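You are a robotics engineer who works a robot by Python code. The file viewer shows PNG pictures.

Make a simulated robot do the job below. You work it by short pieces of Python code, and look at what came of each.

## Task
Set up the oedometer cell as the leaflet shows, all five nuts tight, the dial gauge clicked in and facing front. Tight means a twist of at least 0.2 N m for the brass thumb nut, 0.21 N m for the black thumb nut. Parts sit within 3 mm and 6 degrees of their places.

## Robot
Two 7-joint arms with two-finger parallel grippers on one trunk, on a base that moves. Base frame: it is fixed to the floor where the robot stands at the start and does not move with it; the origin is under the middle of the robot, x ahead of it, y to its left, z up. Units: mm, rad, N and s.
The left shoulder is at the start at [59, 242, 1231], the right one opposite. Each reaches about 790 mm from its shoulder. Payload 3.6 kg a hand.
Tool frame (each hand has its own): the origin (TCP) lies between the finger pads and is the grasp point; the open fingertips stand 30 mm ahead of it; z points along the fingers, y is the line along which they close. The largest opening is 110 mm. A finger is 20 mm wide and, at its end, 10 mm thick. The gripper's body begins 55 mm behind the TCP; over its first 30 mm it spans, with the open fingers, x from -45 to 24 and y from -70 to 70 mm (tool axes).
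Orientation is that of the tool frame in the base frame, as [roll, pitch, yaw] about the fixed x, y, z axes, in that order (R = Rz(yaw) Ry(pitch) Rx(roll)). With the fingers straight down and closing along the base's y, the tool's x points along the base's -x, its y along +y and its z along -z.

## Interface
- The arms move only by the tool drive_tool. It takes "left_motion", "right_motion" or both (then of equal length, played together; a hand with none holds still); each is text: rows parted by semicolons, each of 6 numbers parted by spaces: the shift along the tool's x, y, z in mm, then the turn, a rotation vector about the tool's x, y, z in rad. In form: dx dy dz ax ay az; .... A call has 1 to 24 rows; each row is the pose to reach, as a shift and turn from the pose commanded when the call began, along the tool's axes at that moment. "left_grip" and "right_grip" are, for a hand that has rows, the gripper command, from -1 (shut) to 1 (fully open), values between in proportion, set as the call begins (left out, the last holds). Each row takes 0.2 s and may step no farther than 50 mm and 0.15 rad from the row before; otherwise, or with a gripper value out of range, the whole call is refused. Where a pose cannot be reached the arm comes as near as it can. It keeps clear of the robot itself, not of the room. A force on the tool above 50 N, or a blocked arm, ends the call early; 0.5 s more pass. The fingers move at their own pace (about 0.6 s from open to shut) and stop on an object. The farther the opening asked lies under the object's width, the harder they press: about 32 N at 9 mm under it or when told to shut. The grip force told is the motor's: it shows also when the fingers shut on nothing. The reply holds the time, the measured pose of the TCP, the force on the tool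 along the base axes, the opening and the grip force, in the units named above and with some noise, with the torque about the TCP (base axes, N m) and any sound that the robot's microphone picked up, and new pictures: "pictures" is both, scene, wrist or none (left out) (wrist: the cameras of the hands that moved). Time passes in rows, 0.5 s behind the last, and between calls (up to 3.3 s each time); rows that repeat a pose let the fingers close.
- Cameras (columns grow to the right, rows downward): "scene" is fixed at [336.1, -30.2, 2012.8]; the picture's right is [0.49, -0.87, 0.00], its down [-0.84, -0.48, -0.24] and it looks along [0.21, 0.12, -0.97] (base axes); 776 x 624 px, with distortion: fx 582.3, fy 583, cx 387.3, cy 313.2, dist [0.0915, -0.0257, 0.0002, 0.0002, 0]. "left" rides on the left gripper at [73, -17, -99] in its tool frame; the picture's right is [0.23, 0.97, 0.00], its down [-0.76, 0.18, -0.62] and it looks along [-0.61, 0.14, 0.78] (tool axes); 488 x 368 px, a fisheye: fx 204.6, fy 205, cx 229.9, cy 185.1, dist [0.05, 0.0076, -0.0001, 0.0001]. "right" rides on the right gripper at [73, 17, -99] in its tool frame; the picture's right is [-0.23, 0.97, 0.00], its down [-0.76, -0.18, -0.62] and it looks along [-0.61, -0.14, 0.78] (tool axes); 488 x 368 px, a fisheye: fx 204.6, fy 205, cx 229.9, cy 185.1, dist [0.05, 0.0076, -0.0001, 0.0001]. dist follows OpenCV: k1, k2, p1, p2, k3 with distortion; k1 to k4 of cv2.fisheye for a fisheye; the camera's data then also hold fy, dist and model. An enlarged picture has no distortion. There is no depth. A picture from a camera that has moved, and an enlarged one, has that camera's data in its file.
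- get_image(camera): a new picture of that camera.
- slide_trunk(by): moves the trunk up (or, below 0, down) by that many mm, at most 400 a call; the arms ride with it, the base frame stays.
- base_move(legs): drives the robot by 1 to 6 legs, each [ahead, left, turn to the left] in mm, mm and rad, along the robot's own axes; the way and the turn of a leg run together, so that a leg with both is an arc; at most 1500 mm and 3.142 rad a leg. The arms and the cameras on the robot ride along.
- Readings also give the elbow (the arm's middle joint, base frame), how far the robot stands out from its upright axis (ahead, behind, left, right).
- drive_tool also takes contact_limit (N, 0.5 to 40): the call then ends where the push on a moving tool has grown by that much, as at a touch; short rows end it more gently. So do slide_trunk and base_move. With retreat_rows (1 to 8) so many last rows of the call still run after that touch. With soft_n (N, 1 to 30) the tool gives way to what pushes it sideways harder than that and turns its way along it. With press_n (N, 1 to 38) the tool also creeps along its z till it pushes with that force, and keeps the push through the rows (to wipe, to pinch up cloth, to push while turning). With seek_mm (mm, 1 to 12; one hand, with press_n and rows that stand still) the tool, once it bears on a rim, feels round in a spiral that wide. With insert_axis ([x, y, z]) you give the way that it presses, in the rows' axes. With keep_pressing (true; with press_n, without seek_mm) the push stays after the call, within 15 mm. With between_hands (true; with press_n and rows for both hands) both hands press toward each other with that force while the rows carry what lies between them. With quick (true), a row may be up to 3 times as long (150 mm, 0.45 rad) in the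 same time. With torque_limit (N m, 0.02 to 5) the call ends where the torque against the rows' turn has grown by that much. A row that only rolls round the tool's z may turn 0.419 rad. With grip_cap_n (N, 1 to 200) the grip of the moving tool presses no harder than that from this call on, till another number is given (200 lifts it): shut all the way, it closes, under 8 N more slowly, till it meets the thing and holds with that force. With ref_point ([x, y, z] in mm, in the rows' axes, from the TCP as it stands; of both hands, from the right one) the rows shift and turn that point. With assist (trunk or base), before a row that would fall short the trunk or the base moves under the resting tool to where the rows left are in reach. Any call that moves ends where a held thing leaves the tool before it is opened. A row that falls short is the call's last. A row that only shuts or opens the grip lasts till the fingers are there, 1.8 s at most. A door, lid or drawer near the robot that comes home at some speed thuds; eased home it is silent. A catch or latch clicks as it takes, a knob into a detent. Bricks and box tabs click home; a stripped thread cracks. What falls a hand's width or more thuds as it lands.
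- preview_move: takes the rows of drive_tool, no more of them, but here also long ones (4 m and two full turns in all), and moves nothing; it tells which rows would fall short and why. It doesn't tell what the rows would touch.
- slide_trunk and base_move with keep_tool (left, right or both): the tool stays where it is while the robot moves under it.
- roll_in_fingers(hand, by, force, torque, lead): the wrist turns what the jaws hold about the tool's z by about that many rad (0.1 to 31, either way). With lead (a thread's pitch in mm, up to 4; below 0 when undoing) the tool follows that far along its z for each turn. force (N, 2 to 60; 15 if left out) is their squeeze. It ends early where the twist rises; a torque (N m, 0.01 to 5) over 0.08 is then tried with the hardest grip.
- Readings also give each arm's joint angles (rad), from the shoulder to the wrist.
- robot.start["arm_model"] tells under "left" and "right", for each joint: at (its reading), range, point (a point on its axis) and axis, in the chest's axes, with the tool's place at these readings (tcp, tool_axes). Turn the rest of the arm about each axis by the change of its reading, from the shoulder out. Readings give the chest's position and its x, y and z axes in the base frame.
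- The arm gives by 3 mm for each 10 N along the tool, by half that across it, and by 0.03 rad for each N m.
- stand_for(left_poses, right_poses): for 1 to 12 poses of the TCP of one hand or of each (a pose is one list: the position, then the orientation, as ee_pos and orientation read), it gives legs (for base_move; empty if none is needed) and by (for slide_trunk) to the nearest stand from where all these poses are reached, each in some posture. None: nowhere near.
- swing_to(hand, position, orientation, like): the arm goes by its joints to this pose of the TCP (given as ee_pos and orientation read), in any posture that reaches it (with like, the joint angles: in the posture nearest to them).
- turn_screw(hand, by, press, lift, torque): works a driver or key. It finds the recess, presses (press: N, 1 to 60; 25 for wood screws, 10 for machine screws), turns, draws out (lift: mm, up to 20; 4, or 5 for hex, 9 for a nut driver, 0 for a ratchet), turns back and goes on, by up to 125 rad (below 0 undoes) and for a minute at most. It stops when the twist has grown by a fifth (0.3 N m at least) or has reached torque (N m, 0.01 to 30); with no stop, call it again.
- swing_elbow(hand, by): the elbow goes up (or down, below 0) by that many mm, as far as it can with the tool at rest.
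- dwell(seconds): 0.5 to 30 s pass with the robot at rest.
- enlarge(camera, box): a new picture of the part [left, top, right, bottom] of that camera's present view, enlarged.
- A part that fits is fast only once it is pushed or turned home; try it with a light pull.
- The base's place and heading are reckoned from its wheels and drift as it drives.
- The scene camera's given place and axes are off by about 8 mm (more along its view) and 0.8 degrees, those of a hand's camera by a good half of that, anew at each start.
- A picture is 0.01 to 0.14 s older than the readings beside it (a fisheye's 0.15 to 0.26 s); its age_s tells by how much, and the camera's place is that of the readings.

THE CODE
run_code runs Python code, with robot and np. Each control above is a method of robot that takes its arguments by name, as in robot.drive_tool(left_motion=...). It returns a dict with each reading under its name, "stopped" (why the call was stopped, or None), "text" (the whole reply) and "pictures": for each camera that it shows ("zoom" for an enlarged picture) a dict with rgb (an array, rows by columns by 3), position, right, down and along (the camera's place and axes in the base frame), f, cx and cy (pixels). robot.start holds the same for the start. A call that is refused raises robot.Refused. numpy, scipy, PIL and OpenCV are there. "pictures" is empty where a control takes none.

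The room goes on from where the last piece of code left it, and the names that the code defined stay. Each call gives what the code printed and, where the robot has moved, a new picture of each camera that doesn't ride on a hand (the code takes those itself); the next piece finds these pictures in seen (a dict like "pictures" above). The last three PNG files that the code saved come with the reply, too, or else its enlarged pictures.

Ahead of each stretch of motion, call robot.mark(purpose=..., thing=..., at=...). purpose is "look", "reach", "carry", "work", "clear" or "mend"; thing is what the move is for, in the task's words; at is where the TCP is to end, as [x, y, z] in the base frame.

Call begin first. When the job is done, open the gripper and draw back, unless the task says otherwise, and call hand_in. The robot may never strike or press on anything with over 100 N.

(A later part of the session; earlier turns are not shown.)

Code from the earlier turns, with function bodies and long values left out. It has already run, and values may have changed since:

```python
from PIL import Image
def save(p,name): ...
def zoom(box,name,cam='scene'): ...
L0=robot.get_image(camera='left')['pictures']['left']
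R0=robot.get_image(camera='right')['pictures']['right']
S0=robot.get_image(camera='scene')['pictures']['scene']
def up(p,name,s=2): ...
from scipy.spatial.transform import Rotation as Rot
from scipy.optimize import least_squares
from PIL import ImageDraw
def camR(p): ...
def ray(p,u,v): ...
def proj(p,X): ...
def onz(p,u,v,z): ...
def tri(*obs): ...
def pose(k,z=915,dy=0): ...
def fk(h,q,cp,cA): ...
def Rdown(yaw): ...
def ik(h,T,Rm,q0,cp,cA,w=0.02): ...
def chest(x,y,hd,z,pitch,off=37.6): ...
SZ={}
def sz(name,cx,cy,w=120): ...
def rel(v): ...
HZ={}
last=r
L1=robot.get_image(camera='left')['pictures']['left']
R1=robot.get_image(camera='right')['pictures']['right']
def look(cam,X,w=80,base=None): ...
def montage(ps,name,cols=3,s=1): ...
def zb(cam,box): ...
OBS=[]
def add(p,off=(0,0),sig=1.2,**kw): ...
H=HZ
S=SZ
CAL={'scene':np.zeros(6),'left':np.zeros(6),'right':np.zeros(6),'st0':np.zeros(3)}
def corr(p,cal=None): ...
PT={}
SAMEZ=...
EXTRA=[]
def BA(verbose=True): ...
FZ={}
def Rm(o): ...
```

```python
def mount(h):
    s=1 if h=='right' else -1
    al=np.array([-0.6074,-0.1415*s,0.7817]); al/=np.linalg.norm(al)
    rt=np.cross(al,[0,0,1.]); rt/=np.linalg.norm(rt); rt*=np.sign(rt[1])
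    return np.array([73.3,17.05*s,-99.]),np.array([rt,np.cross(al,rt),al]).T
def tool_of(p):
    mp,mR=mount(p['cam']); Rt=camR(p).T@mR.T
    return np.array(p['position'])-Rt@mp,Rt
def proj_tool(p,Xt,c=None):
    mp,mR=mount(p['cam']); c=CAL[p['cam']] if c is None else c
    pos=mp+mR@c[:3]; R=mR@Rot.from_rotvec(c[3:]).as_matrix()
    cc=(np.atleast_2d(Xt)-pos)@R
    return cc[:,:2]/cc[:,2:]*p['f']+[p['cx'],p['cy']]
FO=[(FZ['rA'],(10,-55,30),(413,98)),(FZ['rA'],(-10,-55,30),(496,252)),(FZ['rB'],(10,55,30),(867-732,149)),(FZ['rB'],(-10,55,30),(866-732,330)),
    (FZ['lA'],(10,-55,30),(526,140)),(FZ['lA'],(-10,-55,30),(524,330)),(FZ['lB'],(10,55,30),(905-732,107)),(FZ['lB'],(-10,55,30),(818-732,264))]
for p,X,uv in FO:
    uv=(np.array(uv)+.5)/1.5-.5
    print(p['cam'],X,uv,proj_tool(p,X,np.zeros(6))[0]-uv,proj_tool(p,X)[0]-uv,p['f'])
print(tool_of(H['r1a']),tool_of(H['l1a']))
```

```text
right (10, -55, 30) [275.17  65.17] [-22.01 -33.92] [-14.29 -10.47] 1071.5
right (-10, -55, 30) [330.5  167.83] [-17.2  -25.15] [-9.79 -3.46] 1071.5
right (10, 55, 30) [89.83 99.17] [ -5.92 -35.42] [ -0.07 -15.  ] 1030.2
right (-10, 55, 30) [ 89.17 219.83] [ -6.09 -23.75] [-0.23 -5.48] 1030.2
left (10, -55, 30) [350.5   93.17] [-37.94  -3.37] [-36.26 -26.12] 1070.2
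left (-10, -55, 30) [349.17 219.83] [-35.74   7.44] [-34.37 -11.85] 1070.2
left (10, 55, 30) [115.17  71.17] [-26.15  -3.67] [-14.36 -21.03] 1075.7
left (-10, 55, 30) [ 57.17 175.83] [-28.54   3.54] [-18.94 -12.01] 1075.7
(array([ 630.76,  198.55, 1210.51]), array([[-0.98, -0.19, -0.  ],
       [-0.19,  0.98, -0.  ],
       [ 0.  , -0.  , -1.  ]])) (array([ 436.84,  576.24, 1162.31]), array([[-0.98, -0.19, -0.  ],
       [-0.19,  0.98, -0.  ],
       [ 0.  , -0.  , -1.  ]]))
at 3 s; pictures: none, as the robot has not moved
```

```python
FOBS=[(p,np.array([X[0]*0.92,X[1],X[2]]),(np.array(uv)+.5)/1.5-.5) for p,X,uv in FO]
FY=[-0.5]
def fing_res(c,X):
    out=[]
    for p,Xt,uv in FOBS:
        Xt=Xt+[0,np.sign(Xt[1])*FY[0],0]
        out+=list((proj_tool(p,Xt,c[['scene','left','right'].index(p['cam'])])[0]-uv)/3.5)
    return out
EXTRA[:]=[fing_res]
BA(False); print(np.array(fing_res(np.array([CAL[k] for k in('scene','left','right')]),None)).reshape(-1,2)*3.5)
from scipy.ndimage import map_coordinates,gaussian_filter
def circ(C,r,ang): return np.c_[C[0]+r*np.cos(ang),C[1]+r*np.sin(ang),np.full(len(ang),C[2])]
def edges(p,C,r,band=4,arc=None,n=72,thr=4):
    q=corr(p)
    if '_g' not in p: p['_g']=gaussian_filter(p['rgb'].astype(float),(0.8,0.8,0))
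    g=p['_g']; ang=np.linspace(0,2*np.pi,n,endpoint=False)
    if arc is not None:  # arc: 'near'/'far' with half angle
        a0=np.arctan2(q['position'][1]-C[1],q['position'][0]-C[0])+(np.pi if arc[0]=='far' else 0)
        ang=a0+np.linspace(-arc[1],arc[1],n)
    A=proj(q,circ(C,r,ang)); T=proj(q,circ(C,r,ang+1e-3))-A; T/=np.linalg.norm(T,axis=1)[:,None]; N=np.c_[T[:,1],-T[:,0]]
    s=np.arange(-band-1,band+1.01,0.25); Pp=A[:,None]+s[None,:,None]*N[:,None]
    ok=(Pp.min(1)>2).all(1)&(Pp[:,:,0].max(1)<g.shape[1]-3)&(Pp[:,:,1].max(1)<g.shape[0]-3)
    V=np.stack([map_coordinates(g[:,:,c],[Pp[:,:,1],Pp[:,:,0]],order=1,mode='nearest') for c in range(3)],-1)
    G=np.linalg.norm(V[:,4:]-V[:,:-4],axis=2); ss=s[2:-2]
    G=gaussian_filter(G,(0,1.5))
    j=G.argmax(1); ok&=(G.max(1)>thr)&(j>0)&(j<len(ss)-1)
    return (A+ss[j][:,None]*N)[ok]
def fitc(ps,C,r,fixz=True,fixr=False,bands=(6,4,2.5),arc=None,show=None):
    C=np.array(C,float)
    for b in bands:
        E=[(p,corr(p),edges(p,C,r,b,arc)) for p in ps]
        D=[]
        for p,q,e in E:
            if len(e): D.append((q['position'],np.c_[(e[:,0]-q['cx'])/q['f'],(e[:,1]-q['cy'])/q['f'],np.ones(len(e))]@camR(q)))
        def res(x):
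            z=C[2] if fixz else x[2]; rr=r if fixr else x[3]
            return np.concatenate([np.linalg.norm((o+d*((z-o[2])/d[:,2])[:,None])[:,:2]-x[:2],axis=1)-rr for o,d in D]+[[1e-3*(x[2]-C[2]),1e-3*(x[3]-r)]])
        s=least_squares(res,np.r_[C,r],loss='cauchy',f_scale=0.25)
        C=np.array([s.x[0],s.x[1],C[2] if fixz else s.x[2]]); r=r if fixr else s.x[3]
    return C,float(r),round(float(np.median(np.abs(s.fun))),2)
def ov(p,items,s=1,crop=None):
    q=corr(p); im=Image.fromarray(p['rgb']).resize((int(p['rgb'].shape[1]*s),int(p['rgb'].shape[0]*s)),Image.LANCZOS); d=ImageDraw.Draw(im)
    for C,r in items:
        uv=(proj(q,circ(C,r,np.linspace(0,2*np.pi,60 if r>8 else 24,endpoint=False)))+.5)*s-.5
        for u,v in uv: d.rectangle([u-.5,v-.5,u+.5,v+.5],fill=(255,0,255))
    return np.array(im)
for k in sorted(PT): print(k,PT[k])
cc=(PT['tFL']+PT['tFR']+PT['tB'])/3; print(cc,(PT['pL']+PT['pR'])/2,[np.linalg.norm(PT[k]-cc) for k in('tFL','tFR','tB')],np.linalg.norm(PT['pL']-PT['pR']))
zp=PT['cBL'][2]
views=[S['cell'],H['r1a'],H['l1d'],H['l0b']]
res_={}
res_['loc_out']=fitc(views,[cc[0],cc[1],zp+3],35,fixz=False)
res_['loc_in']=fitc(views,[cc[0],cc[1],zp+3],28.3,fixz=False,arc=('near',1.5))
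res_['seal_out']=fitc(views,[cc[0],cc[1],zp+4],73,fixz=False,arc=('far',1.5))
res_['seal_in']=fitc(views,[cc[0],cc[1],zp+4],68,fixz=False,arc=('near',1.5))
for k,v in res_.items(): print(k,v)
montage([ov(p,[v[:2] for v in res_.values()]) for p in views],'m1.png',cols=2)
```

```text
rms px 0.5833432099667891 n 82
scene [-8.93 -3.46 -9.02] [ -8.22   2.12 -13.88] sd [2.45 2.84 1.84] [2.71 2.33 1.8 ]
left [-5.2  -1.2   0.25] [-9.2   5.33 -3.08] sd [0.36 0.51 0.58] [2.78 1.73 1.46]
right [-2.71 -3.49 -1.08] [3.07 4.37 4.51] sd [0.4  0.4  0.61] [2.26 2.05 1.55]
st0 [3.63 2.79 0.01]
  out cap scene [ 336.1  -30.2 2012.8] [0.47 3.97]
[[ 0.29  0.75]
 [-1.32 -1.9 ]
 [ 0.88  2.  ]
 [ 0.44 -0.51]
 [ 0.46  0.17]
 [-0.86  0.08]
 [ 0.17  0.43]
 [-0.36 -1.94]]
ball [ 754.69 -161.1   913.04]
bar1 [553.41 117.   906.15]
bar2 [573.99   8.47 906.16]
bn1 [439.23 563.74 910.9 ]
bn2 [759.08 193.82 910.9 ]
cBL [632.61 427.46 914.12]
cBR [684.68 174.3  914.11]
cFL [461.68 392.81 914.12]
cap [500.02 487.95 913.06]
hB [717.37  66.72 912.56]
hL [621.66  98.65 912.57]
hR [641.7   -0.23 912.58]
nutA [656.65 -78.57 911.87]
nutB [ 680.61 -196.73  911.87]
nutC [670.8  393.96 911.87]
pL [ 551.04  391.83 1028.96]
pR [ 594.76  175.38 1028.96]
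soil [725.83 299.8  897.83]
sp1 [647.82 544.47 975.33]
sp2 [660.05 485.52 975.32]
stone [781.08  93.9  903.28]
tB [629.95 294.9  965.81]
tFL [534.42 327.3  965.8 ]
tFR [554.64 228.44 965.78]
w1 [413.27 691.33 906.23]
w2 [425.27 632.31 906.23]
[573.01 283.55 965.8 ] [ 572.9   283.6  1028.96] [np.float64(58.33414550218292), np.float64(58.087764952065385), np.float64(58.06780431437351)] 220.81931930053526
loc_out (array([573.08, 283.46, 918.02]), 35.93615401818436, 0.12)
loc_in (array([573.06, 283.46, 918.56]), 29.8895768622624, 0.11)
seal_out (array([573.07, 283.53, 919.68]), 75.15157985837219, 0.13)
seal_in (array([573.07, 283.46, 921.3 ]), 69.13562386210164, 0.12)
at 3 s; pictures: m1.png
```

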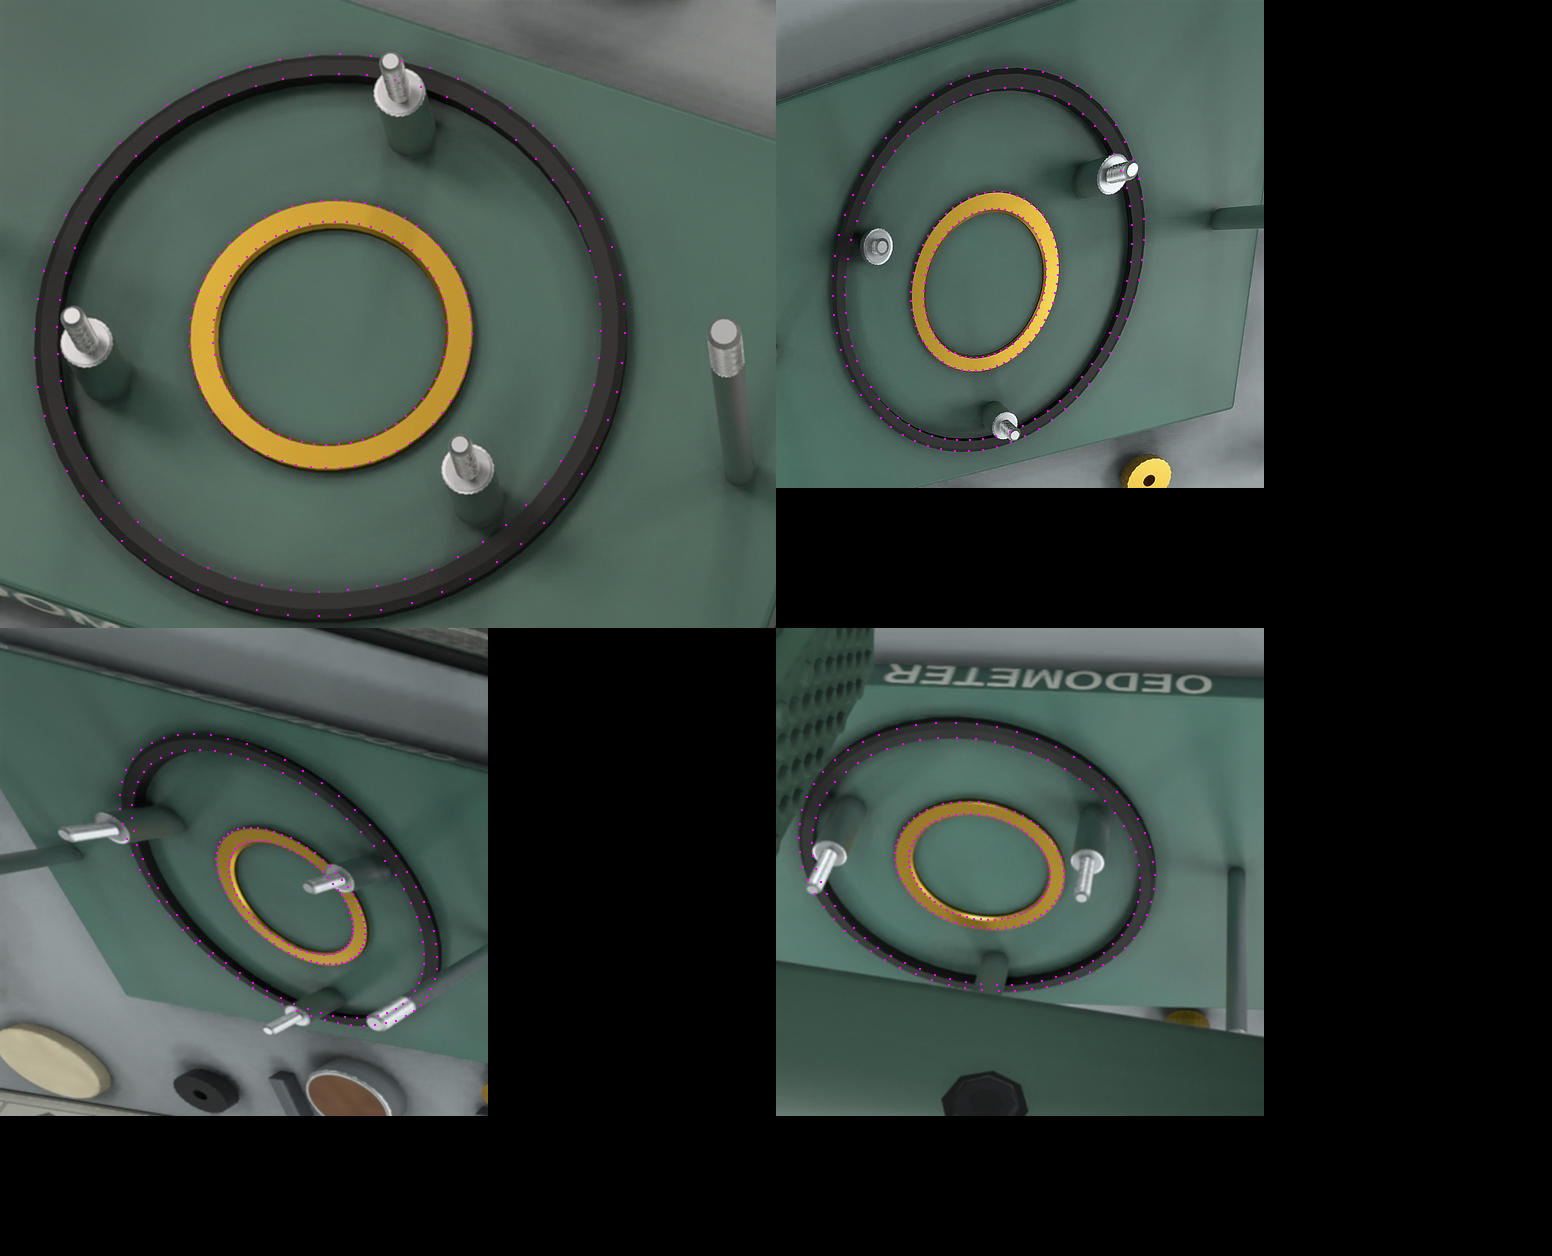

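```python
G={}
def part(name,views,C,r,**kw):
    G[name]=fitc(views,C,r,**kw); print(name,G[name]); return G[name]
vs=[S['stone'],H['r1c'],H['r0b'],H['l1d']]
part('stone_top',vs,PT['stone'],27.7,fixz=False,arc=('far',1.7))
part('stone_bot',vs,[*G['stone_top'][0][:2],894],G['stone_top'][1],fixz=False,arc=('near',1.3))
vb=[S['bring'],H['r1e'],H['r0a']]
Cb=tri((corr(S['bring']),336,170),(corr(H['r0a']),400,302),(corr(H['r1e']),862-488,812-488))[0]; print(Cb)
part('bring_out',vb,Cb,35.5,fixz=False,arc=('far',1.7))
part('bring_in',vb,G['bring_out'][0],28,fixz=False,arc=('near',1.3))
part('bring_bot',vb,[*G['bring_out'][0][:2],894],35.5,fixz=False,arc=('near',1.3))
vso=[S['soil'],H['r1d'],H['l1d']]
Cs=tri((corr(S['soil']),395,318),(corr(H['r1d']),135,812-488),(corr(H['l1d']),348,960-488))[0]; print(Cs)
part('soil_in',vso,Cs,25,fixz=False)
part('soil_out',vso,G['soil_in'][0],27,fixz=False,arc=('far',1.5),bands=(3,2))
montage([ov(p,[v[:2] for v in G.values()]) for p in (H['r1c'],H['r0b'],H['r1e'],H['r0a'],H['r1d'],H['l1d'])],'m1.png')
montage([ov(p,[v[:2] for v in G.values()]) for p in (S['stone'],S['bring'])],'m2.png')
```

```text
stone_top (array([780.89,  94.05, 904.79]), 27.781118532643333, 0.16)
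stone_bot (array([780.49,  93.51, 893.8 ]), 26.269361841948818, 0.39)
[733.04 -89.91 910.79]
bring_out (array([734.45, -90.25, 910.52]), 36.06404623701809, 0.06)
bring_in (array([734.62, -90.15, 909.05]), 29.10629787081816, 0.14)
bring_bot (array([734.48, -90.27, 895.4 ]), 36.148142957881234, 0.07)
[718.72 294.88 914.13]
soil_in (array([719.43, 294.78, 915.88]), 24.982736477155736, 0.0)
soil_out (array([719.53, 295.03, 915.24]), 27.00061379769172, 0.07)
at 3 s; pictures: m1.png, m2.png
```

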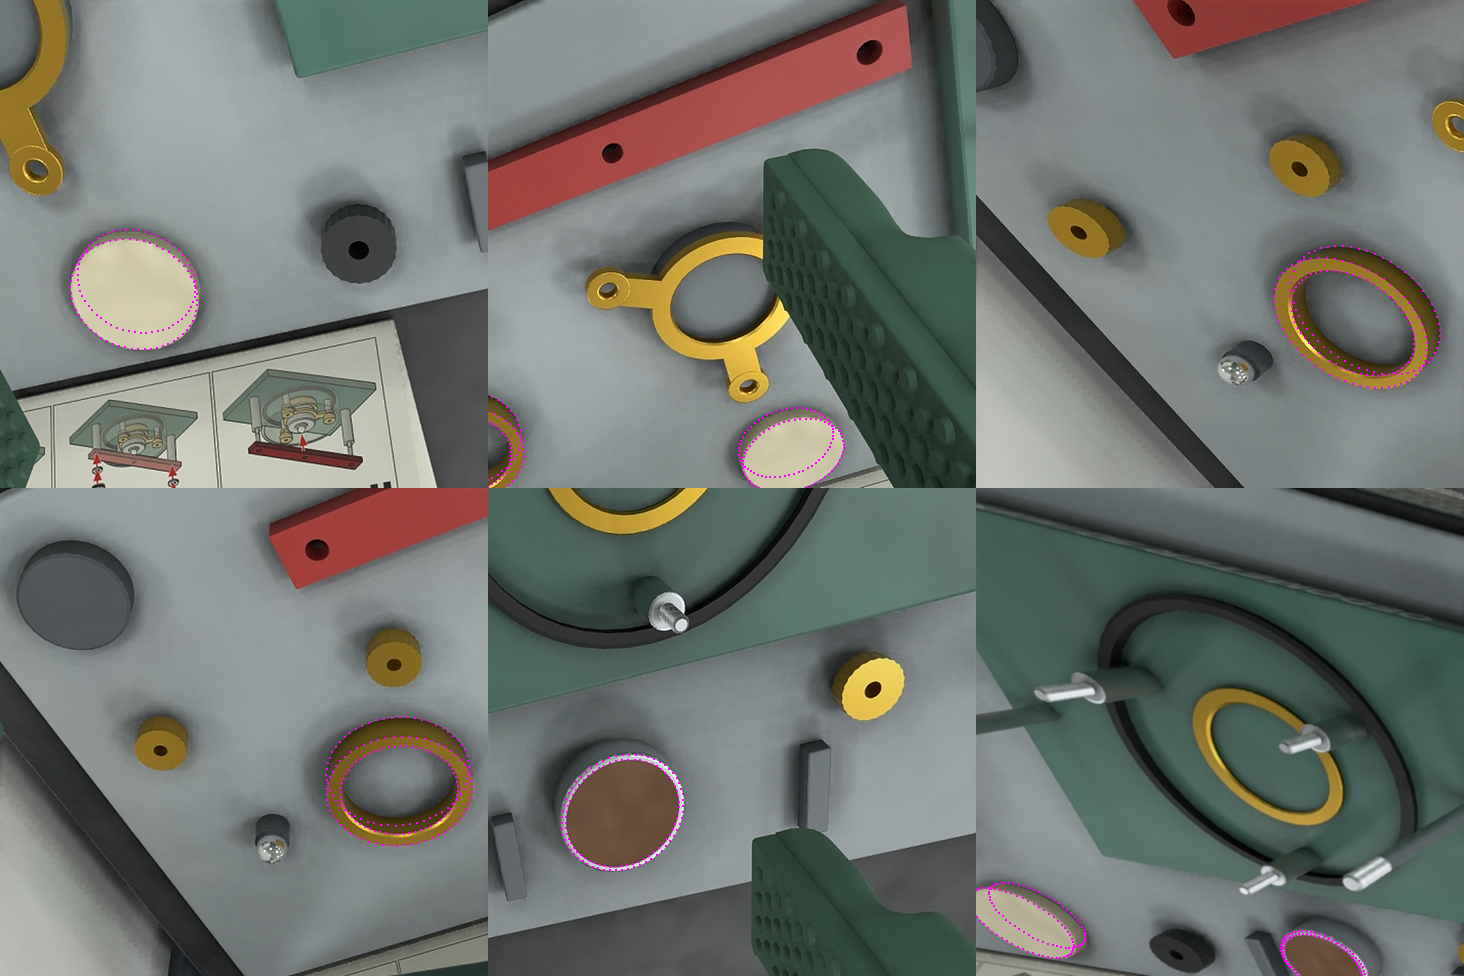

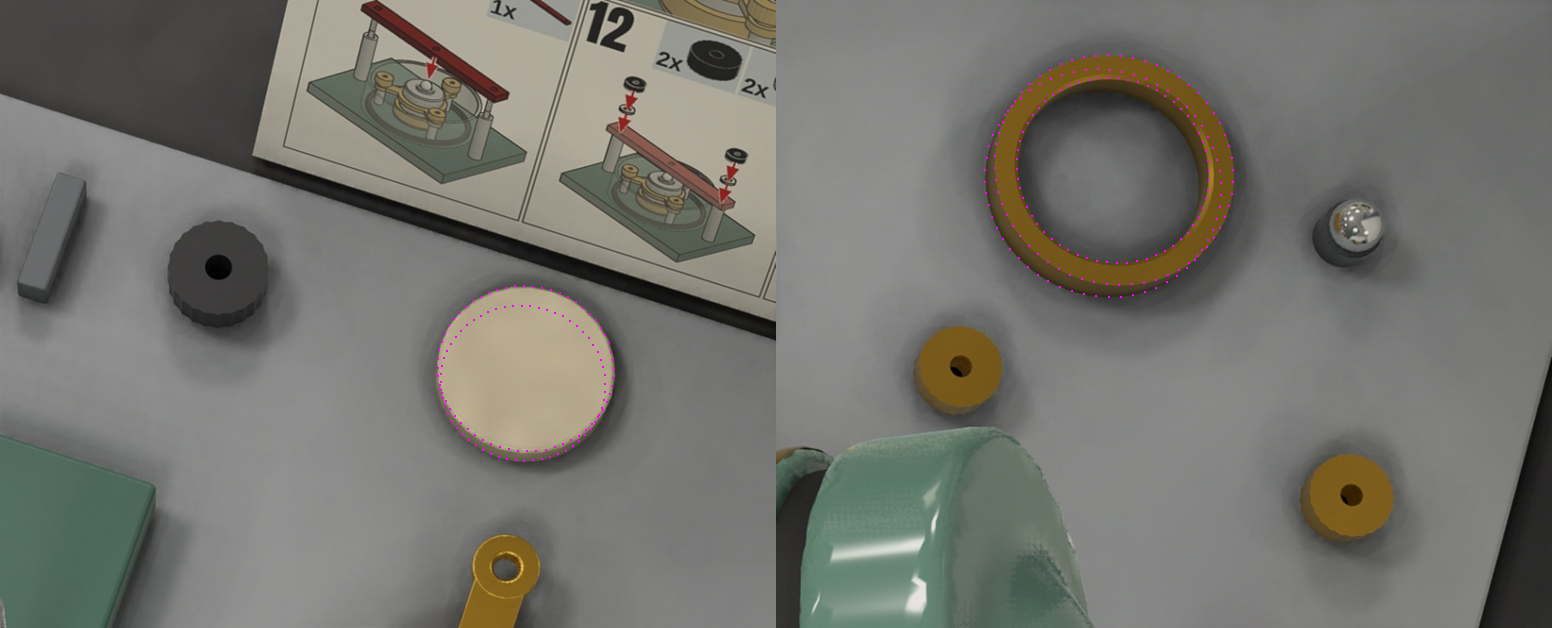

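```python
S0['cam']='scene'
pd=PT['pL']-PT['pR']; TH=np.arctan2(-pd[0],pd[1]); print('cell heading',TH)
f=np.array([np.cos(TH),np.sin(TH),0]); l=np.array([-np.sin(TH),np.cos(TH),0]); Z=np.array([0,0,1.])
cell0=np.array([573.05,283.5,0])
q=corr(S0)
print('leaf BL',rel(onz(q,405,198,895)),'BR',rel(onz(q,603,259,895)))
for z in (1050,1100,1150,1200): print(rel(onz(q,437,52,z)),rel(onz(q,685,121,z)))
print('stone',rel(G['stone_top'][0]))
def snap(h):
    p=robot.get_image(camera=h)['pictures'][h]; p['cam']=h; return p
def pose_of(h): return tool_of(snap(h))
def path(T0,R0,pts,R1=None,v=220,acc=450,blend=45,rot=(0.0,1.0),wmax=0.62,n=None):
    P=[np.array(T0,float)]+[np.array(p,float) for p in pts]; D=[P[0]]
    for i in range(1,len(P)-1):
        a_,b_=P[i-1]-P[i],P[i+1]-P[i]; la,lb=np.linalg.norm(a_),np.linalg.norm(b_)
        bl=blend[i-1] if hasattr(blend,'__len__') else blend
        A=P[i]+a_/la*min(bl,la*(0.95 if i==1 else 0.5)); B=P[i]+b_/lb*min(bl,lb*(0.95 if i==len(P)-2 else 0.5))
        D+=[(1-t)**2*A+2*t*(1-t)*P[i]+t*t*B for t in np.linspace(0,1,15)]
    D=np.array(D+[P[-1]]); s=np.r_[0,np.cumsum(np.linalg.norm(np.diff(D,axis=0),axis=1)+1e-9)]; Lg=s[-1]
    rv=Rot.from_matrix(R0.T@(R0 if R1 is None else R1)).as_rotvec()
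    def gen(n):
        T=n*0.2; ta=min(T/2,max(0.4,v/acc)); t=np.arange(1,n+1)*0.2; vv=1/(T-ta)
        u=np.where(t<ta,vv*t*t/2/ta,np.where(t<T-ta,vv*(t-ta/2),1-vv*(T-t)**2/2/ta))
        X=np.c_[[np.interp(u*Lg,s,D[:,k]) for k in range(3)]].T
        w=np.clip((u-rot[0])/(rot[1]-rot[0]),0,1)
        return X,w
    if n is None:
        for n in range(2,25):
            X,w=gen(n); st=np.linalg.norm(np.diff(np.vstack([P[0],X]),axis=0),axis=1)
            if st.max()<=min(49.5,v*0.2) and np.diff(np.r_[0,w]).max()*np.linalg.norm(rv)<=min(0.148,wmax*0.2) and st[0]<acc*0.025+1: break
    X,w=gen(n)
    return np.c_[(X-T0)@R0,w[:,None]*rv]
def txt(rows): return '; '.join(' '.join(f'{x:.2f}' for x in r[:3])+' '+' '.join(f'{x:.4f}' for x in r[3:]) for r in rows)
def brief(r,h):
    print('t',r['t'],'stopped:',r['stopped'],'| pos',r[h+'_ee_pos'],'F',r[h+'_force'],'M',r[h+'_wrist_torque'],'grip',r[h+'_grip_width'],r[h+'_finger_force'])
    print('   q',r[h+'_joint angles'],'elbow',r[h+'_elbow'],'chest',r['chest position'])
    known=('t:','left_','right_','trunk travel','robot x','stands out','chest ')
    for ln in r['text'].split('\n'):
        if not ln.startswith(known) or 'mean' in ln: print('   >',ln)
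def gcmd(w): return float(np.clip(w/55-1,-1,1))
def go(h,pts,R1=None,width=None,preview=False,kw={},tail=0,**pk):
    global last
    T0,R0=pose_of(h); rows=path(T0,R0,pts,R1,**pk)
    if tail: rows=np.vstack([rows]+[rows[-1:]]*tail)
    a={h+'_motion':txt(rows)}
    if preview:
        print(len(rows),'rows',robot.preview_move(**a)['text']); return rows
    if width is not None: a[h+'_grip']=gcmd(width)
    last=r=robot.drive_tool(**a,**kw); brief(r,h)
    T,R=pose_of(h); print('   at',T,'err',T-np.array(pts[-1]),'rot err mrad',Rot.from_matrix(R@(R0 if R1 is None else R1).T).as_rotvec()*1000)
    return r
def grip(h,width,n=1,**kw):
    global last
    last=r=robot.drive_tool(**{h+'_motion':'; '.join(['0 0 0 0 0 0']*n),h+'_grip':gcmd(width)},**kw); brief(r,h); return r
Cst=G['stone_top'][0]
for dy in(0,-0.3,-0.5):
    go('right',[[Cst[0]-8,Cst[1],1040],[Cst[0],Cst[1],930]],Rdown(TH+dy),preview=True)
    print(ik('right',np.array([Cst[0],Cst[1],930]),Rdown(TH+dy),np.array(last['right_joint angles']),np.array(last['chest position']),last['chest axes']))
```

```text
cell heading 0.19934193385896215
leaf BL [ 210.9  -123.34  895.  ] BR [ 213.19 -543.41  895.  ]
[ 440.8  -104.04 1050.  ] [ 445.01 -574.9  1050.  ]
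[ 402.91 -111.63 1100.  ] [ 406.9  -558.29 1100.  ]
[ 365.02 -119.23 1150.  ] [ 368.8  -541.67 1150.  ]
[ 327.13 -126.82 1200.  ] [ 330.69 -525.05 1200.  ]
stone [ 166.21 -226.85  904.79]
11 rows every row is in reach
(array([ 1.65,  0.44, -1.91,  1.14, -1.87,  1.47, -2.89]), np.float64(0.0002230874572771404))
11 rows every row is in reach
(array([ 1.64,  0.45, -1.89,  1.14, -1.89,  1.48, -2.6 ]), np.float64(0.00015410619951545287))
11 rows every row is in reach
(array([ 1.63,  0.45, -1.88,  1.14, -1.91,  1.49, -2.4 ]), np.float64(0.0001491335613111242))
at 3 s; pictures: scene
```

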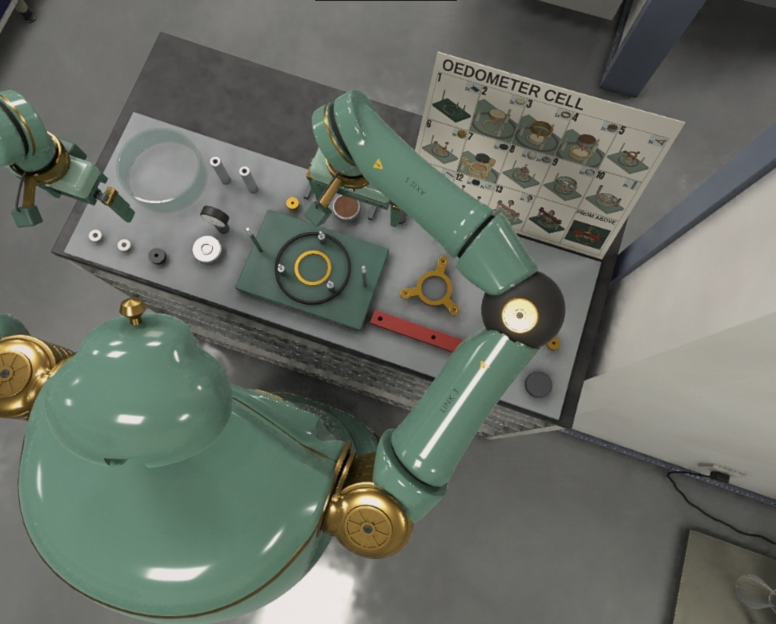

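```python
robot.mark(purpose='reach',thing='bottom porous stone',at=[float(Cst[0]),float(Cst[1]),929.5])
go('right',[[Cst[0]-6,Cst[1],1040],[Cst[0],Cst[1],962]],Rdown(TH-0.3),width=72)
p=snap('right'); up(p,'w.png')
def lookc(h,X,w=80):
    p=snap(h) if h!='scene' else S0
    return look(h,X,w,base=corr(p))
H['r2a']=lookc('right',Cst,120); H['r2b']=lookc('right',PT['hB'],70); H['r2c']=lookc('right',PT['bn2'],70)
montage([ov(H['r2a'],[G['stone_top'][:2]]),ov(H['r2b'],[(PT['hB'],10.5)]),ov(H['r2c'],[(PT['bn2'],15)])],'m1.png')
```

```text
t 5.1 stopped: None | pos [780.4, 91.6, 961.5] F [-0.4, 0.4, -0.5] M [0.03, 0.0, -0.02] grip 71.9 0.0
   q [1.705, 0.464, -1.901, 1.183, -1.871, 1.527, -2.606] elbow [580.8, -102.5, 1230.0] chest [208.6, 188.3, 1232.8]
   > right joints allow a turn about the tool's z of: [5.934, -0.349]
   at [780.79  92.63 962.05] err [-0.1  -1.43  0.05] rot err mrad [2.56 1.31 0.02]
at 5 s; pictures: scene, w.png, m1.png
```

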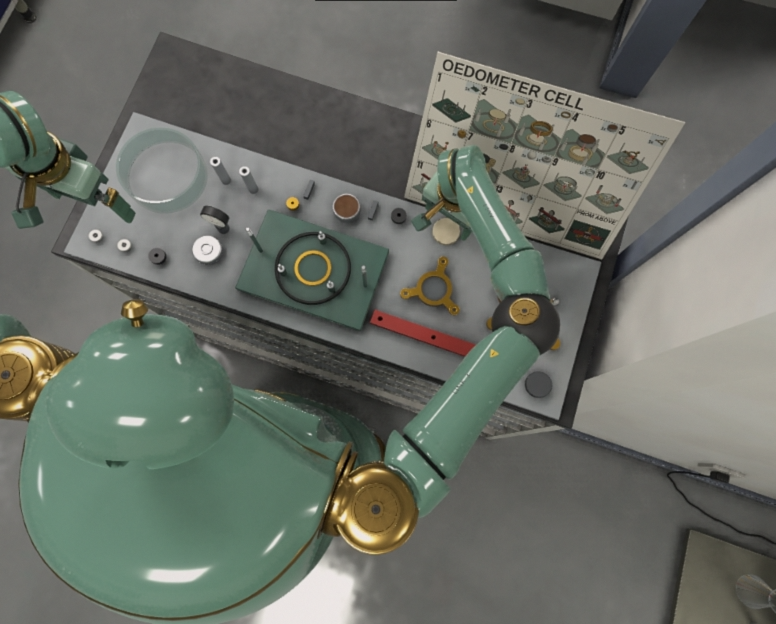

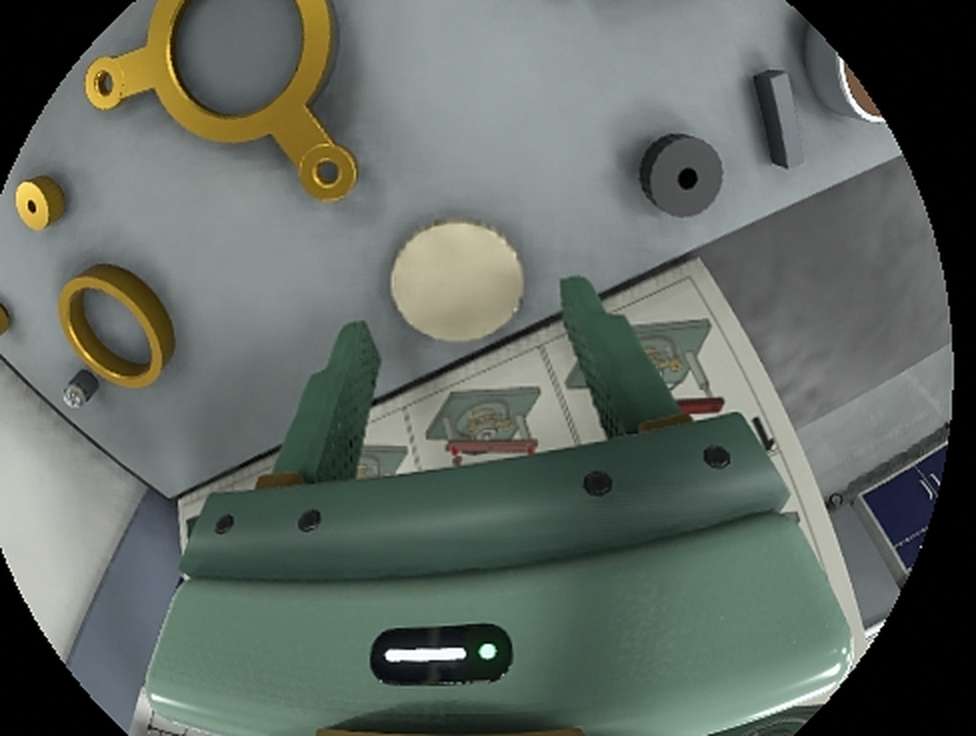

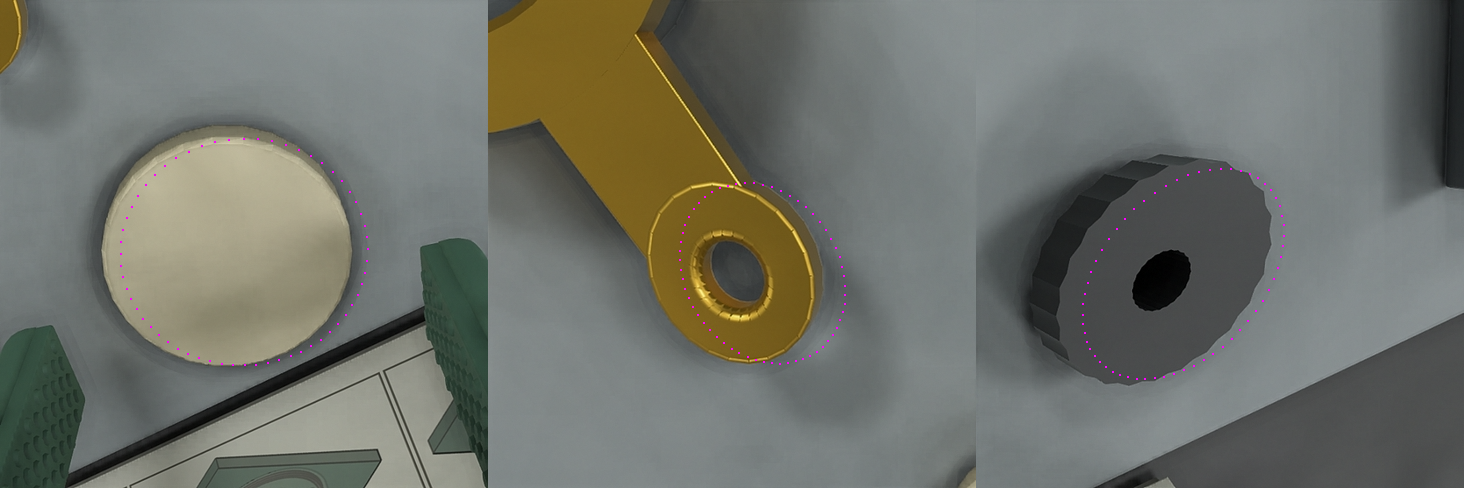

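```python
FZ['rA2']=zb('right',[150,150,205,205]);FZ['rB2']=zb('right',[265,128,320,183])
H['r2d']=lookc('right',PT['hR'],50);H['r2e']=lookc('right',PT['nutA'],50);H['r2f']=lookc('right',PT['ball'],50)
def ovt(p,pts):
    im=Image.fromarray(p['rgb']); d=ImageDraw.Draw(im)
    for u,v in proj_tool(p,np.array(pts,float)): d.rectangle([u-1,v-1,u+1,v+1],fill=(255,0,255))
    return np.array(im)
w=35.95-.5
montage([ovt(FZ['rA2'],[(9.2,-w,30),(-9.2,-w,30)]),ovt(FZ['rB2'],[(9.2,w,30),(-9.2,w,30)]),ov(H['r2d'],[(PT['hR'],10.5)]),ov(H['r2e'],[(PT['nutA'],12)]),ov(H['r2f'],[(PT['ball'],7)])],'m1.png')
print(proj_tool(FZ['rA2'],np.array([(9.2,-w,30),(-9.2,-w,30)])),proj_tool(FZ['rB2'],np.array([(9.2,w,30),(-9.2,w,30)])))
```

```text
[[300.01 102.54]
 [371.78 265.21]] [[120.81 133.35]
 [136.01 310.68]]
at 5 s; pictures: m1.png
```

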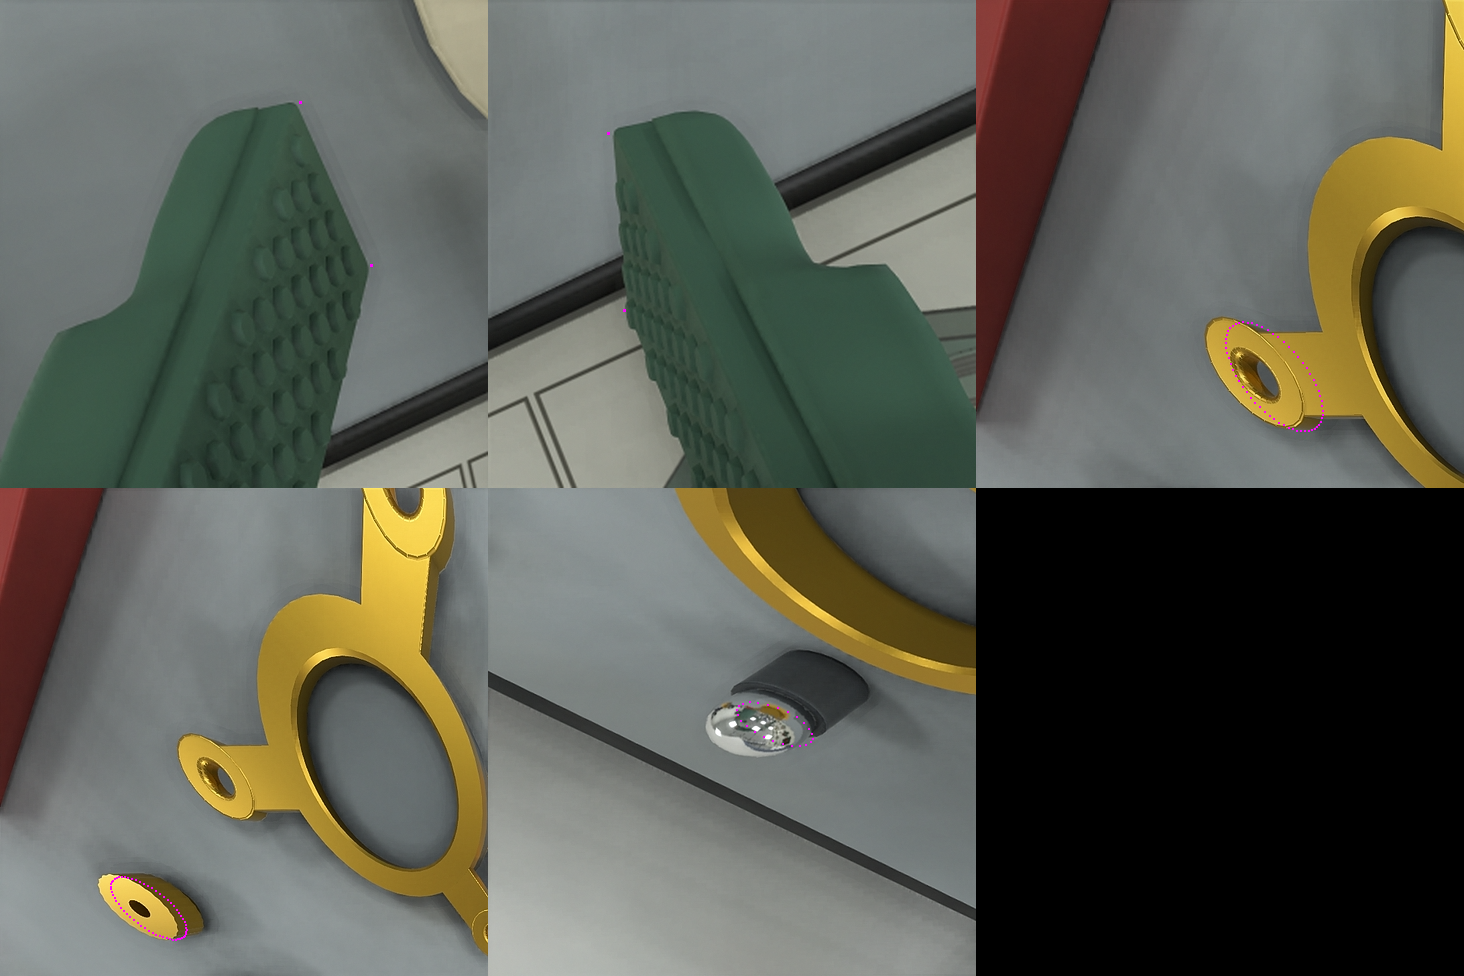

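```python
FOBS=[(p,np.array([np.sign(X[0]),np.sign(X[1])]),110.,(np.array(uv)+.5)/1.5-.5) for p,X,uv in FO]
FOBS+=[(FZ['rA2'],np.array([1,-1]),71.9,np.array([296.5,103])),(FZ['rA2'],np.array([-1,-1]),71.9,np.array([369,266.])),(FZ['rB2'],np.array([1,1]),71.9,np.array([127,131.]))]
FP=np.array([9.2,0,30.])
PERR={}
def pkey(p): return (p['cam'],)+tuple(np.round(p['position'],0))
def corr(p,cal=None,own=True):
    cal=cal or CAL; c=cal[p['cam']]; R=camR(p).T
    pos=np.array(p['position'],float)+R@c[:3]; R=R@Rot.from_rotvec(c[3:]).as_matrix()
    if own and pkey(p) in PERR:
        e=PERR[pkey(p)]; pos=pos+e[:3]; R=Rot.from_rotvec(e[3:]).as_matrix()@R
    if p.get('st0'):
        s=cal['st0']; Zr=Rot.from_euler('z',s[2]).as_matrix(); pos=Zr@pos+[s[0],s[1],0]; R=Zr@R
    q=dict(p); q.update(position=pos,right=R[:,0],down=R[:,1],along=R[:,2]); return q
CN=['scene','left','right']
def BA(verbose=False,sp=0.8,sr=0.0015):
    global FP
    ks=sorted({o['k'] for o in OBS}); ks=[k for k in ks if sum(o['k']==k for o in OBS)>1]
    for k in ks:
        if k not in PT: PT[k]=tri(*[(corr(o['p']),o['u'],o['v']) for o in OBS if o['k']==k])[0]
    obs=[o for o in OBS if o['k'] in ks]; ix={k:i for i,k in enumerate(ks)}
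    pk=sorted({pkey(o['p']) for o in obs}); pj=np.array([pk.index(pkey(o['p'])) for o in obs]); n1=24+6*len(pk)
    R0_=np.array([camR(o['p']).T for o in obs]); C0=np.array([o['p']['position'] for o in obs],float)
    ci=np.array([CN.index(o['p']['cam']) for o in obs]); s0=np.array([bool(o['p'].get('st0')) for o in obs])
    pi=np.array([ix[o['k']] for o in obs]); F=np.array([o['p']['f'] for o in obs]); sg=np.array([o['s'] for o in obs])
    uv=np.array([[o['u']-o['p']['cx'],o['v']-o['p']['cy']] for o in obs])
    pri=np.r_[[8,8,12],[.014]*3,[4.5]*3,[.008]*3,[4.5]*3,[.008]*3,[6,6,.01],[.5,.7,.7],np.array([([sp]*3+[sr]*3) if k[0]!='scene' else [.01]*3+[1e-5]*3 for k in pk]).ravel()]
    mu=np.zeros(n1); mu[21:24]=[9.2,0,30]
    def res(x,raw=False):
        c=x[:18].reshape(3,6); s=x[18:21]; fp=x[21:24]; E=x[24:n1].reshape(-1,6); X=x[n1:].reshape(-1,3)
        dR=Rot.from_rotvec(c[:,3:]).as_matrix()
        pos=C0+np.einsum('nij,nj->ni',R0_,c[ci,:3])+E[pj,:3]; R=Rot.from_rotvec(E[:,3:]).as_matrix()[pj]@R0_@dR[ci]
        Zr=Rot.from_euler('z',s[2]).as_matrix()
        pos[s0]=pos[s0]@Zr.T+[s[0],s[1],0]; R[s0]=Zr@R[s0]
        cc=np.einsum('nji,nj->ni',R,X[pi]-pos); e=cc[:,:2]/cc[:,2:]*F[:,None]-uv
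        fe=np.array([(proj_tool(p,[sgn[0]*fp[0],sgn[1]*(w/2+fp[1]),fp[2]],c[CN.index(p['cam'])])[0]-o)/p['f']*600 for p,sgn,w,o in FOBS])
        if raw: return e,fe
        ex=[(X[ix[g[0]],2]-X[ix[k],2])/0.15 for g in SAMEZ for k in g[1:] if k in ix and g[0] in ix]
        ex.append((np.linalg.norm(X[ix['pL']]-X[ix['pR']])-220)/0.3)
        return np.r_[(e/sg[:,None]).ravel(),(x[:n1]-mu)/pri,ex,fe.ravel()]
    x0=np.r_[CAL['scene'],CAL['left'],CAL['right'],CAL['st0'],FP,np.array([PERR.get(k,np.zeros(6)) for k in pk]).ravel(),np.array([PT[k] for k in ks]).ravel()]
    s=least_squares(res,x0,x_scale=np.r_[pri,np.ones(3*len(ks))],loss='soft_l1',f_scale=2,max_nfev=25)
    x=s.x; sd=np.sqrt(np.diag(np.linalg.inv(s.jac.T@s.jac)))
    for i,n in enumerate(CN): CAL[n]=x[6*i:6*i+6]
    CAL['st0']=x[18:21]; FP=x[21:24]
    for j,k in enumerate(pk): PERR[k]=x[24+6*j:30+6*j]
    for k in ks: PT[k]=x[n1+3*ix[k]:n1+3+3*ix[k]]
    e,fe=res(x,True); print('rms px',np.sqrt((e**2).mean()),'n',len(obs),'fingers',np.sqrt((fe**2).mean()),FP)
    for i,n in enumerate(CN): print(n,CAL[n][:3],CAL[n][3:]*1000,'sd',sd[6*i:6*i+3],sd[6*i+3:6*i+6]*1000)
    for k in pk:
        if k[0]!='scene': print('  pose',k[0],np.array(k[1:]),PERR[k][:3],PERR[k][3:]*1000)
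    for o,ee in zip(obs,e):
        if np.hypot(*ee)>2.5*o['s']: print('  out',o['k'],o['p']['cam'],o['p']['position'],ee)
    if verbose:
        for k in ks: print(k,PT[k],'sd',sd[n1+3*ix[k]:n1+3+3*ix[k]])
OBS[:]=[o for o in OBS if o['k'] not in('soil','stone')]
def obsC(p,key,C,r,sig=0.8,**kw):
    c,rr,e=fitc([p],C,r,**kw); u,v=proj(corr(p),c)[0]; OBS.append(dict(p=p,k=key,u=u,v=v,s=sig)); print(key,c,round(rr,2),e); return c,rr
for p in (S['stone'],H['r1c'],H['r0b'],H['l1d']): obsC(p,'stone',G['stone_top'][0],27.8,1.2,arc=('far',1.7),fixr=True)
obsC(H['r2a'],'stone',onz(corr(H['r2a']),227,252,904.8),27.8,1.5,arc=('far',1.7),fixr=True)
for p in (S['cell'],H['r1a'],H['l1d'],H['l0b']): obsC(p,'loc',[573.07,283.46,918.3],35.95)
for p in vb: obsC(p,'bring',G['bring_out'][0],36.05,arc=('far',1.7),fixr=True)
add(H['r2b'],(488,0),sig=2,hB=(732.5,276));add(H['r2c'],(976,0),sig=2,bn2=(1161,280));add(H['r2d'],(976,0),sig=2,hR=(1255,373))
add(H['r2e'],(0,488),sig=1.5,nutA=(139,908),hR=(216,776));add(H['r2f'],(488,488),sig=3,ball=(757,724))
BA(True)
```

```text
stone [780.63  94.01 904.79] 27.8 0.09
stone [780.94  94.13 904.79] 27.8 0.1
stone [779.55  93.36 904.79] 27.8 0.13
stone [781.22  94.21 904.79] 27.8 0.12
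stone [779.46  90.29 904.8 ] 27.8 0.12
loc [572.87 283.3  918.3 ] 35.86 0.0
loc [573.02 283.38 918.3 ] 35.81 0.01
loc [573.06 283.85 918.3 ] 36.06 0.13
loc [572.99 283.54 918.3 ] 36.11 0.13
bring [734.43 -90.23 910.52] 36.05 0.0
bring [734.57 -90.35 910.52] 36.05 0.01
bring [734.34 -90.22 910.52] 36.05 0.0
rms px 0.5824653057960488 n 95 fingers 0.39534291908224517 [ 9.49  0.55 30.1 ]
scene [-9.46 -1.69 -9.44] [ -8.2    2.13 -12.1 ] sd [2.85 3.   2.03] [2.74 2.42 1.52]
left [-4.94 -0.61 -2.53] [-7.32  3.05 -2.52] sd [0.38 0.65 1.2 ] [2.99 2.06 1.49]
right [-2.64 -3.07 -3.94] [3.82 3.34 5.37] sd [0.38 0.58 1.3 ] [2.39 2.18 1.45]
  pose left [ 261.  321. 1262.] [0.04 0.   0.36] [ 0.36 -0.41  0.02]
  pose left [ 368.  546. 1262.] [ 0.32 -0.38 -0.24] [-0.01  0.03 -0.57]
  pose right [ 381.  -53. 1310.] [0.01 0.05 0.19] [ 0.45 -0.62  0.06]
  pose right [ 556.  202. 1310.] [-0.31 -0.96 -0.2 ] [-0.64  0.91 -0.66]
  pose right [ 710.  117. 1061.] [-0.02  1.41 -0.15] [ 0.26 -0.1   0.74]
  out cap scene [ 336.1  -30.2 2012.8] [0.35 4.24]
ball [ 751.15 -161.49  916.27] sd [1.16 1.18 1.66]
bar1 [550.78 116.14 910.47] sd [0.88 0.77 1.73]
bar2 [571.04   7.99 910.48] sd [1.   0.88 1.74]
bn1 [437.84 562.01 914.06] sd [0.98 0.89 1.56]
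bn2 [756.13 192.34 914.08] sd [1.   0.78 1.56]
bring [730.82 -90.69 914.38] sd [1.1  1.04 1.66]
cBL [630.4  425.48 917.62] sd [0.98 0.89 1.63]
cBR [681.79 173.01 917.6 ] sd [0.96 0.78 1.62]
cFL [459.95 391.29 917.61] sd [0.92 0.9  1.63]
cap [498.35 486.35 915.96] sd [0.97 0.78 1.62]
hB [714.09  65.76 916.84] sd [0.96 0.83 1.52]
hL [618.69  97.77 916.88] sd [0.9  0.78 1.52]
hR [638.23  -0.69 916.92] sd [0.96 0.89 1.52]
loc [570.79 282.1  921.09] sd [0.86 0.7  1.48]
nutA [653.38 -78.92 915.55] sd [1.02 0.98 1.58]
nutB [ 677.01 -196.78  915.56] sd [1.15 1.2  1.58]
nutC [668.31 391.85 915.55] sd [1.01 0.94 1.58]
pL [ 549.2   390.26 1031.63] sd [0.87 0.68 1.45]
pR [ 592.38  174.37 1031.63] sd [0.84 0.68 1.46]
sp1 [646.02 542.56 977.86] sd [1.06 0.77 1.6 ]
sp2 [658.13 483.73 977.86] sd [1.01 0.83 1.61]
stone [777.49  92.65 908.06] sd [1.09 0.87 1.68]
tB [627.61 293.42 968.84] sd [0.87 0.7  1.42]
tFL [532.38 325.94 968.84] sd [0.84 0.7  1.42]
tFR [552.33 227.2  968.84] sd [0.84 0.72 1.42]
w1 [412.22 689.34 909.32] sd [1.09 1.18 1.81]
w2 [424.05 630.47 909.32] sd [1.03 1.06 1.8 ]
at 5 s; pictures: none, as the robot has not moved
```

```python
def local(h,X):
    e=PERR.get(pkey(snap(h)),np.zeros(6)); return np.array(X)-e[:3]
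def down(h,xy,z_slow,z_end,R1=None,limit=3,fast=5.0,slow=1.0,kw={},width=None):
    global last
    T0,R0=pose_of(h); rv=np.zeros(3) if R1 is None else Rot.from_matrix(R0.T@R1).as_rotvec()
    n1=max(1,int(np.ceil((T0[2]-z_slow)/fast))) if T0[2]>z_slow+0.3 else 0
    n2=min(24-n1,int(np.ceil((min(z_slow,T0[2])-z_end)/slow)))
    zs=np.r_[np.linspace(T0[2],z_slow,n1+1)[1:],np.linspace(min(z_slow,T0[2]),z_end,n2+1)[1:]]
    k=max(1,min(3,n1)); w=np.clip(np.arange(1,len(zs)+1)/k,0,1)
    X=np.c_[T0[0]+w*(xy[0]-T0[0]),T0[1]+w*(xy[1]-T0[1]),zs]
    a={h+'_motion':txt(np.c_[(X-T0)@R0,w[:,None]*rv])}
    if width is not None: a[h+'_grip']=gcmd(width)
    last=r=robot.drive_tool(**a,contact_limit=limit,**kw); brief(r,h)
    T,R=pose_of(h); print('   at',T,'rot err mrad',Rot.from_matrix(R@(R0 if R1 is None else R1).T).as_rotvec()*1000); return r
Cst=local('right',PT['stone']); print(Cst)
down('right',Cst,933,922,Rdown(TH-0.3),limit=2.5)
H['r3a']=lookc('right',Cst,130); montage([ov(H['r3a'],[(Cst,27.8)])],'m1.png',s=1.5)
```

```text
[777.52  91.24 908.21]
t 7.8 stopped: stopped in row 11 (right hand): the force on the tool changed by as much as was asked; the commanded pose now lies on the row's line, as far along as the tool got | pos [776.8, 90.9, 929.5] F [-0.1, 0.0, 2.4] M [-0.05, 0.01, -0.03] grip 71.9 0.3
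   q [1.646, 0.457, -1.904, 1.168, -1.883, 1.468, -2.581] elbow [580.6, -99.7, 1213.1] chest [208.5, 188.4, 1232.8]
   > right joints allow a turn about the tool's z of: [5.934, -0.349]
   > stopped in row 11 (right hand): the force on the tool changed by as much as was asked; the commanded pose now lies on the row's line, as far along as the tool got
   at [776.52  91.4  929.82] rot err mrad [-0.55  1.28  1.18]
at 8 s; pictures: scene, m1.png
```

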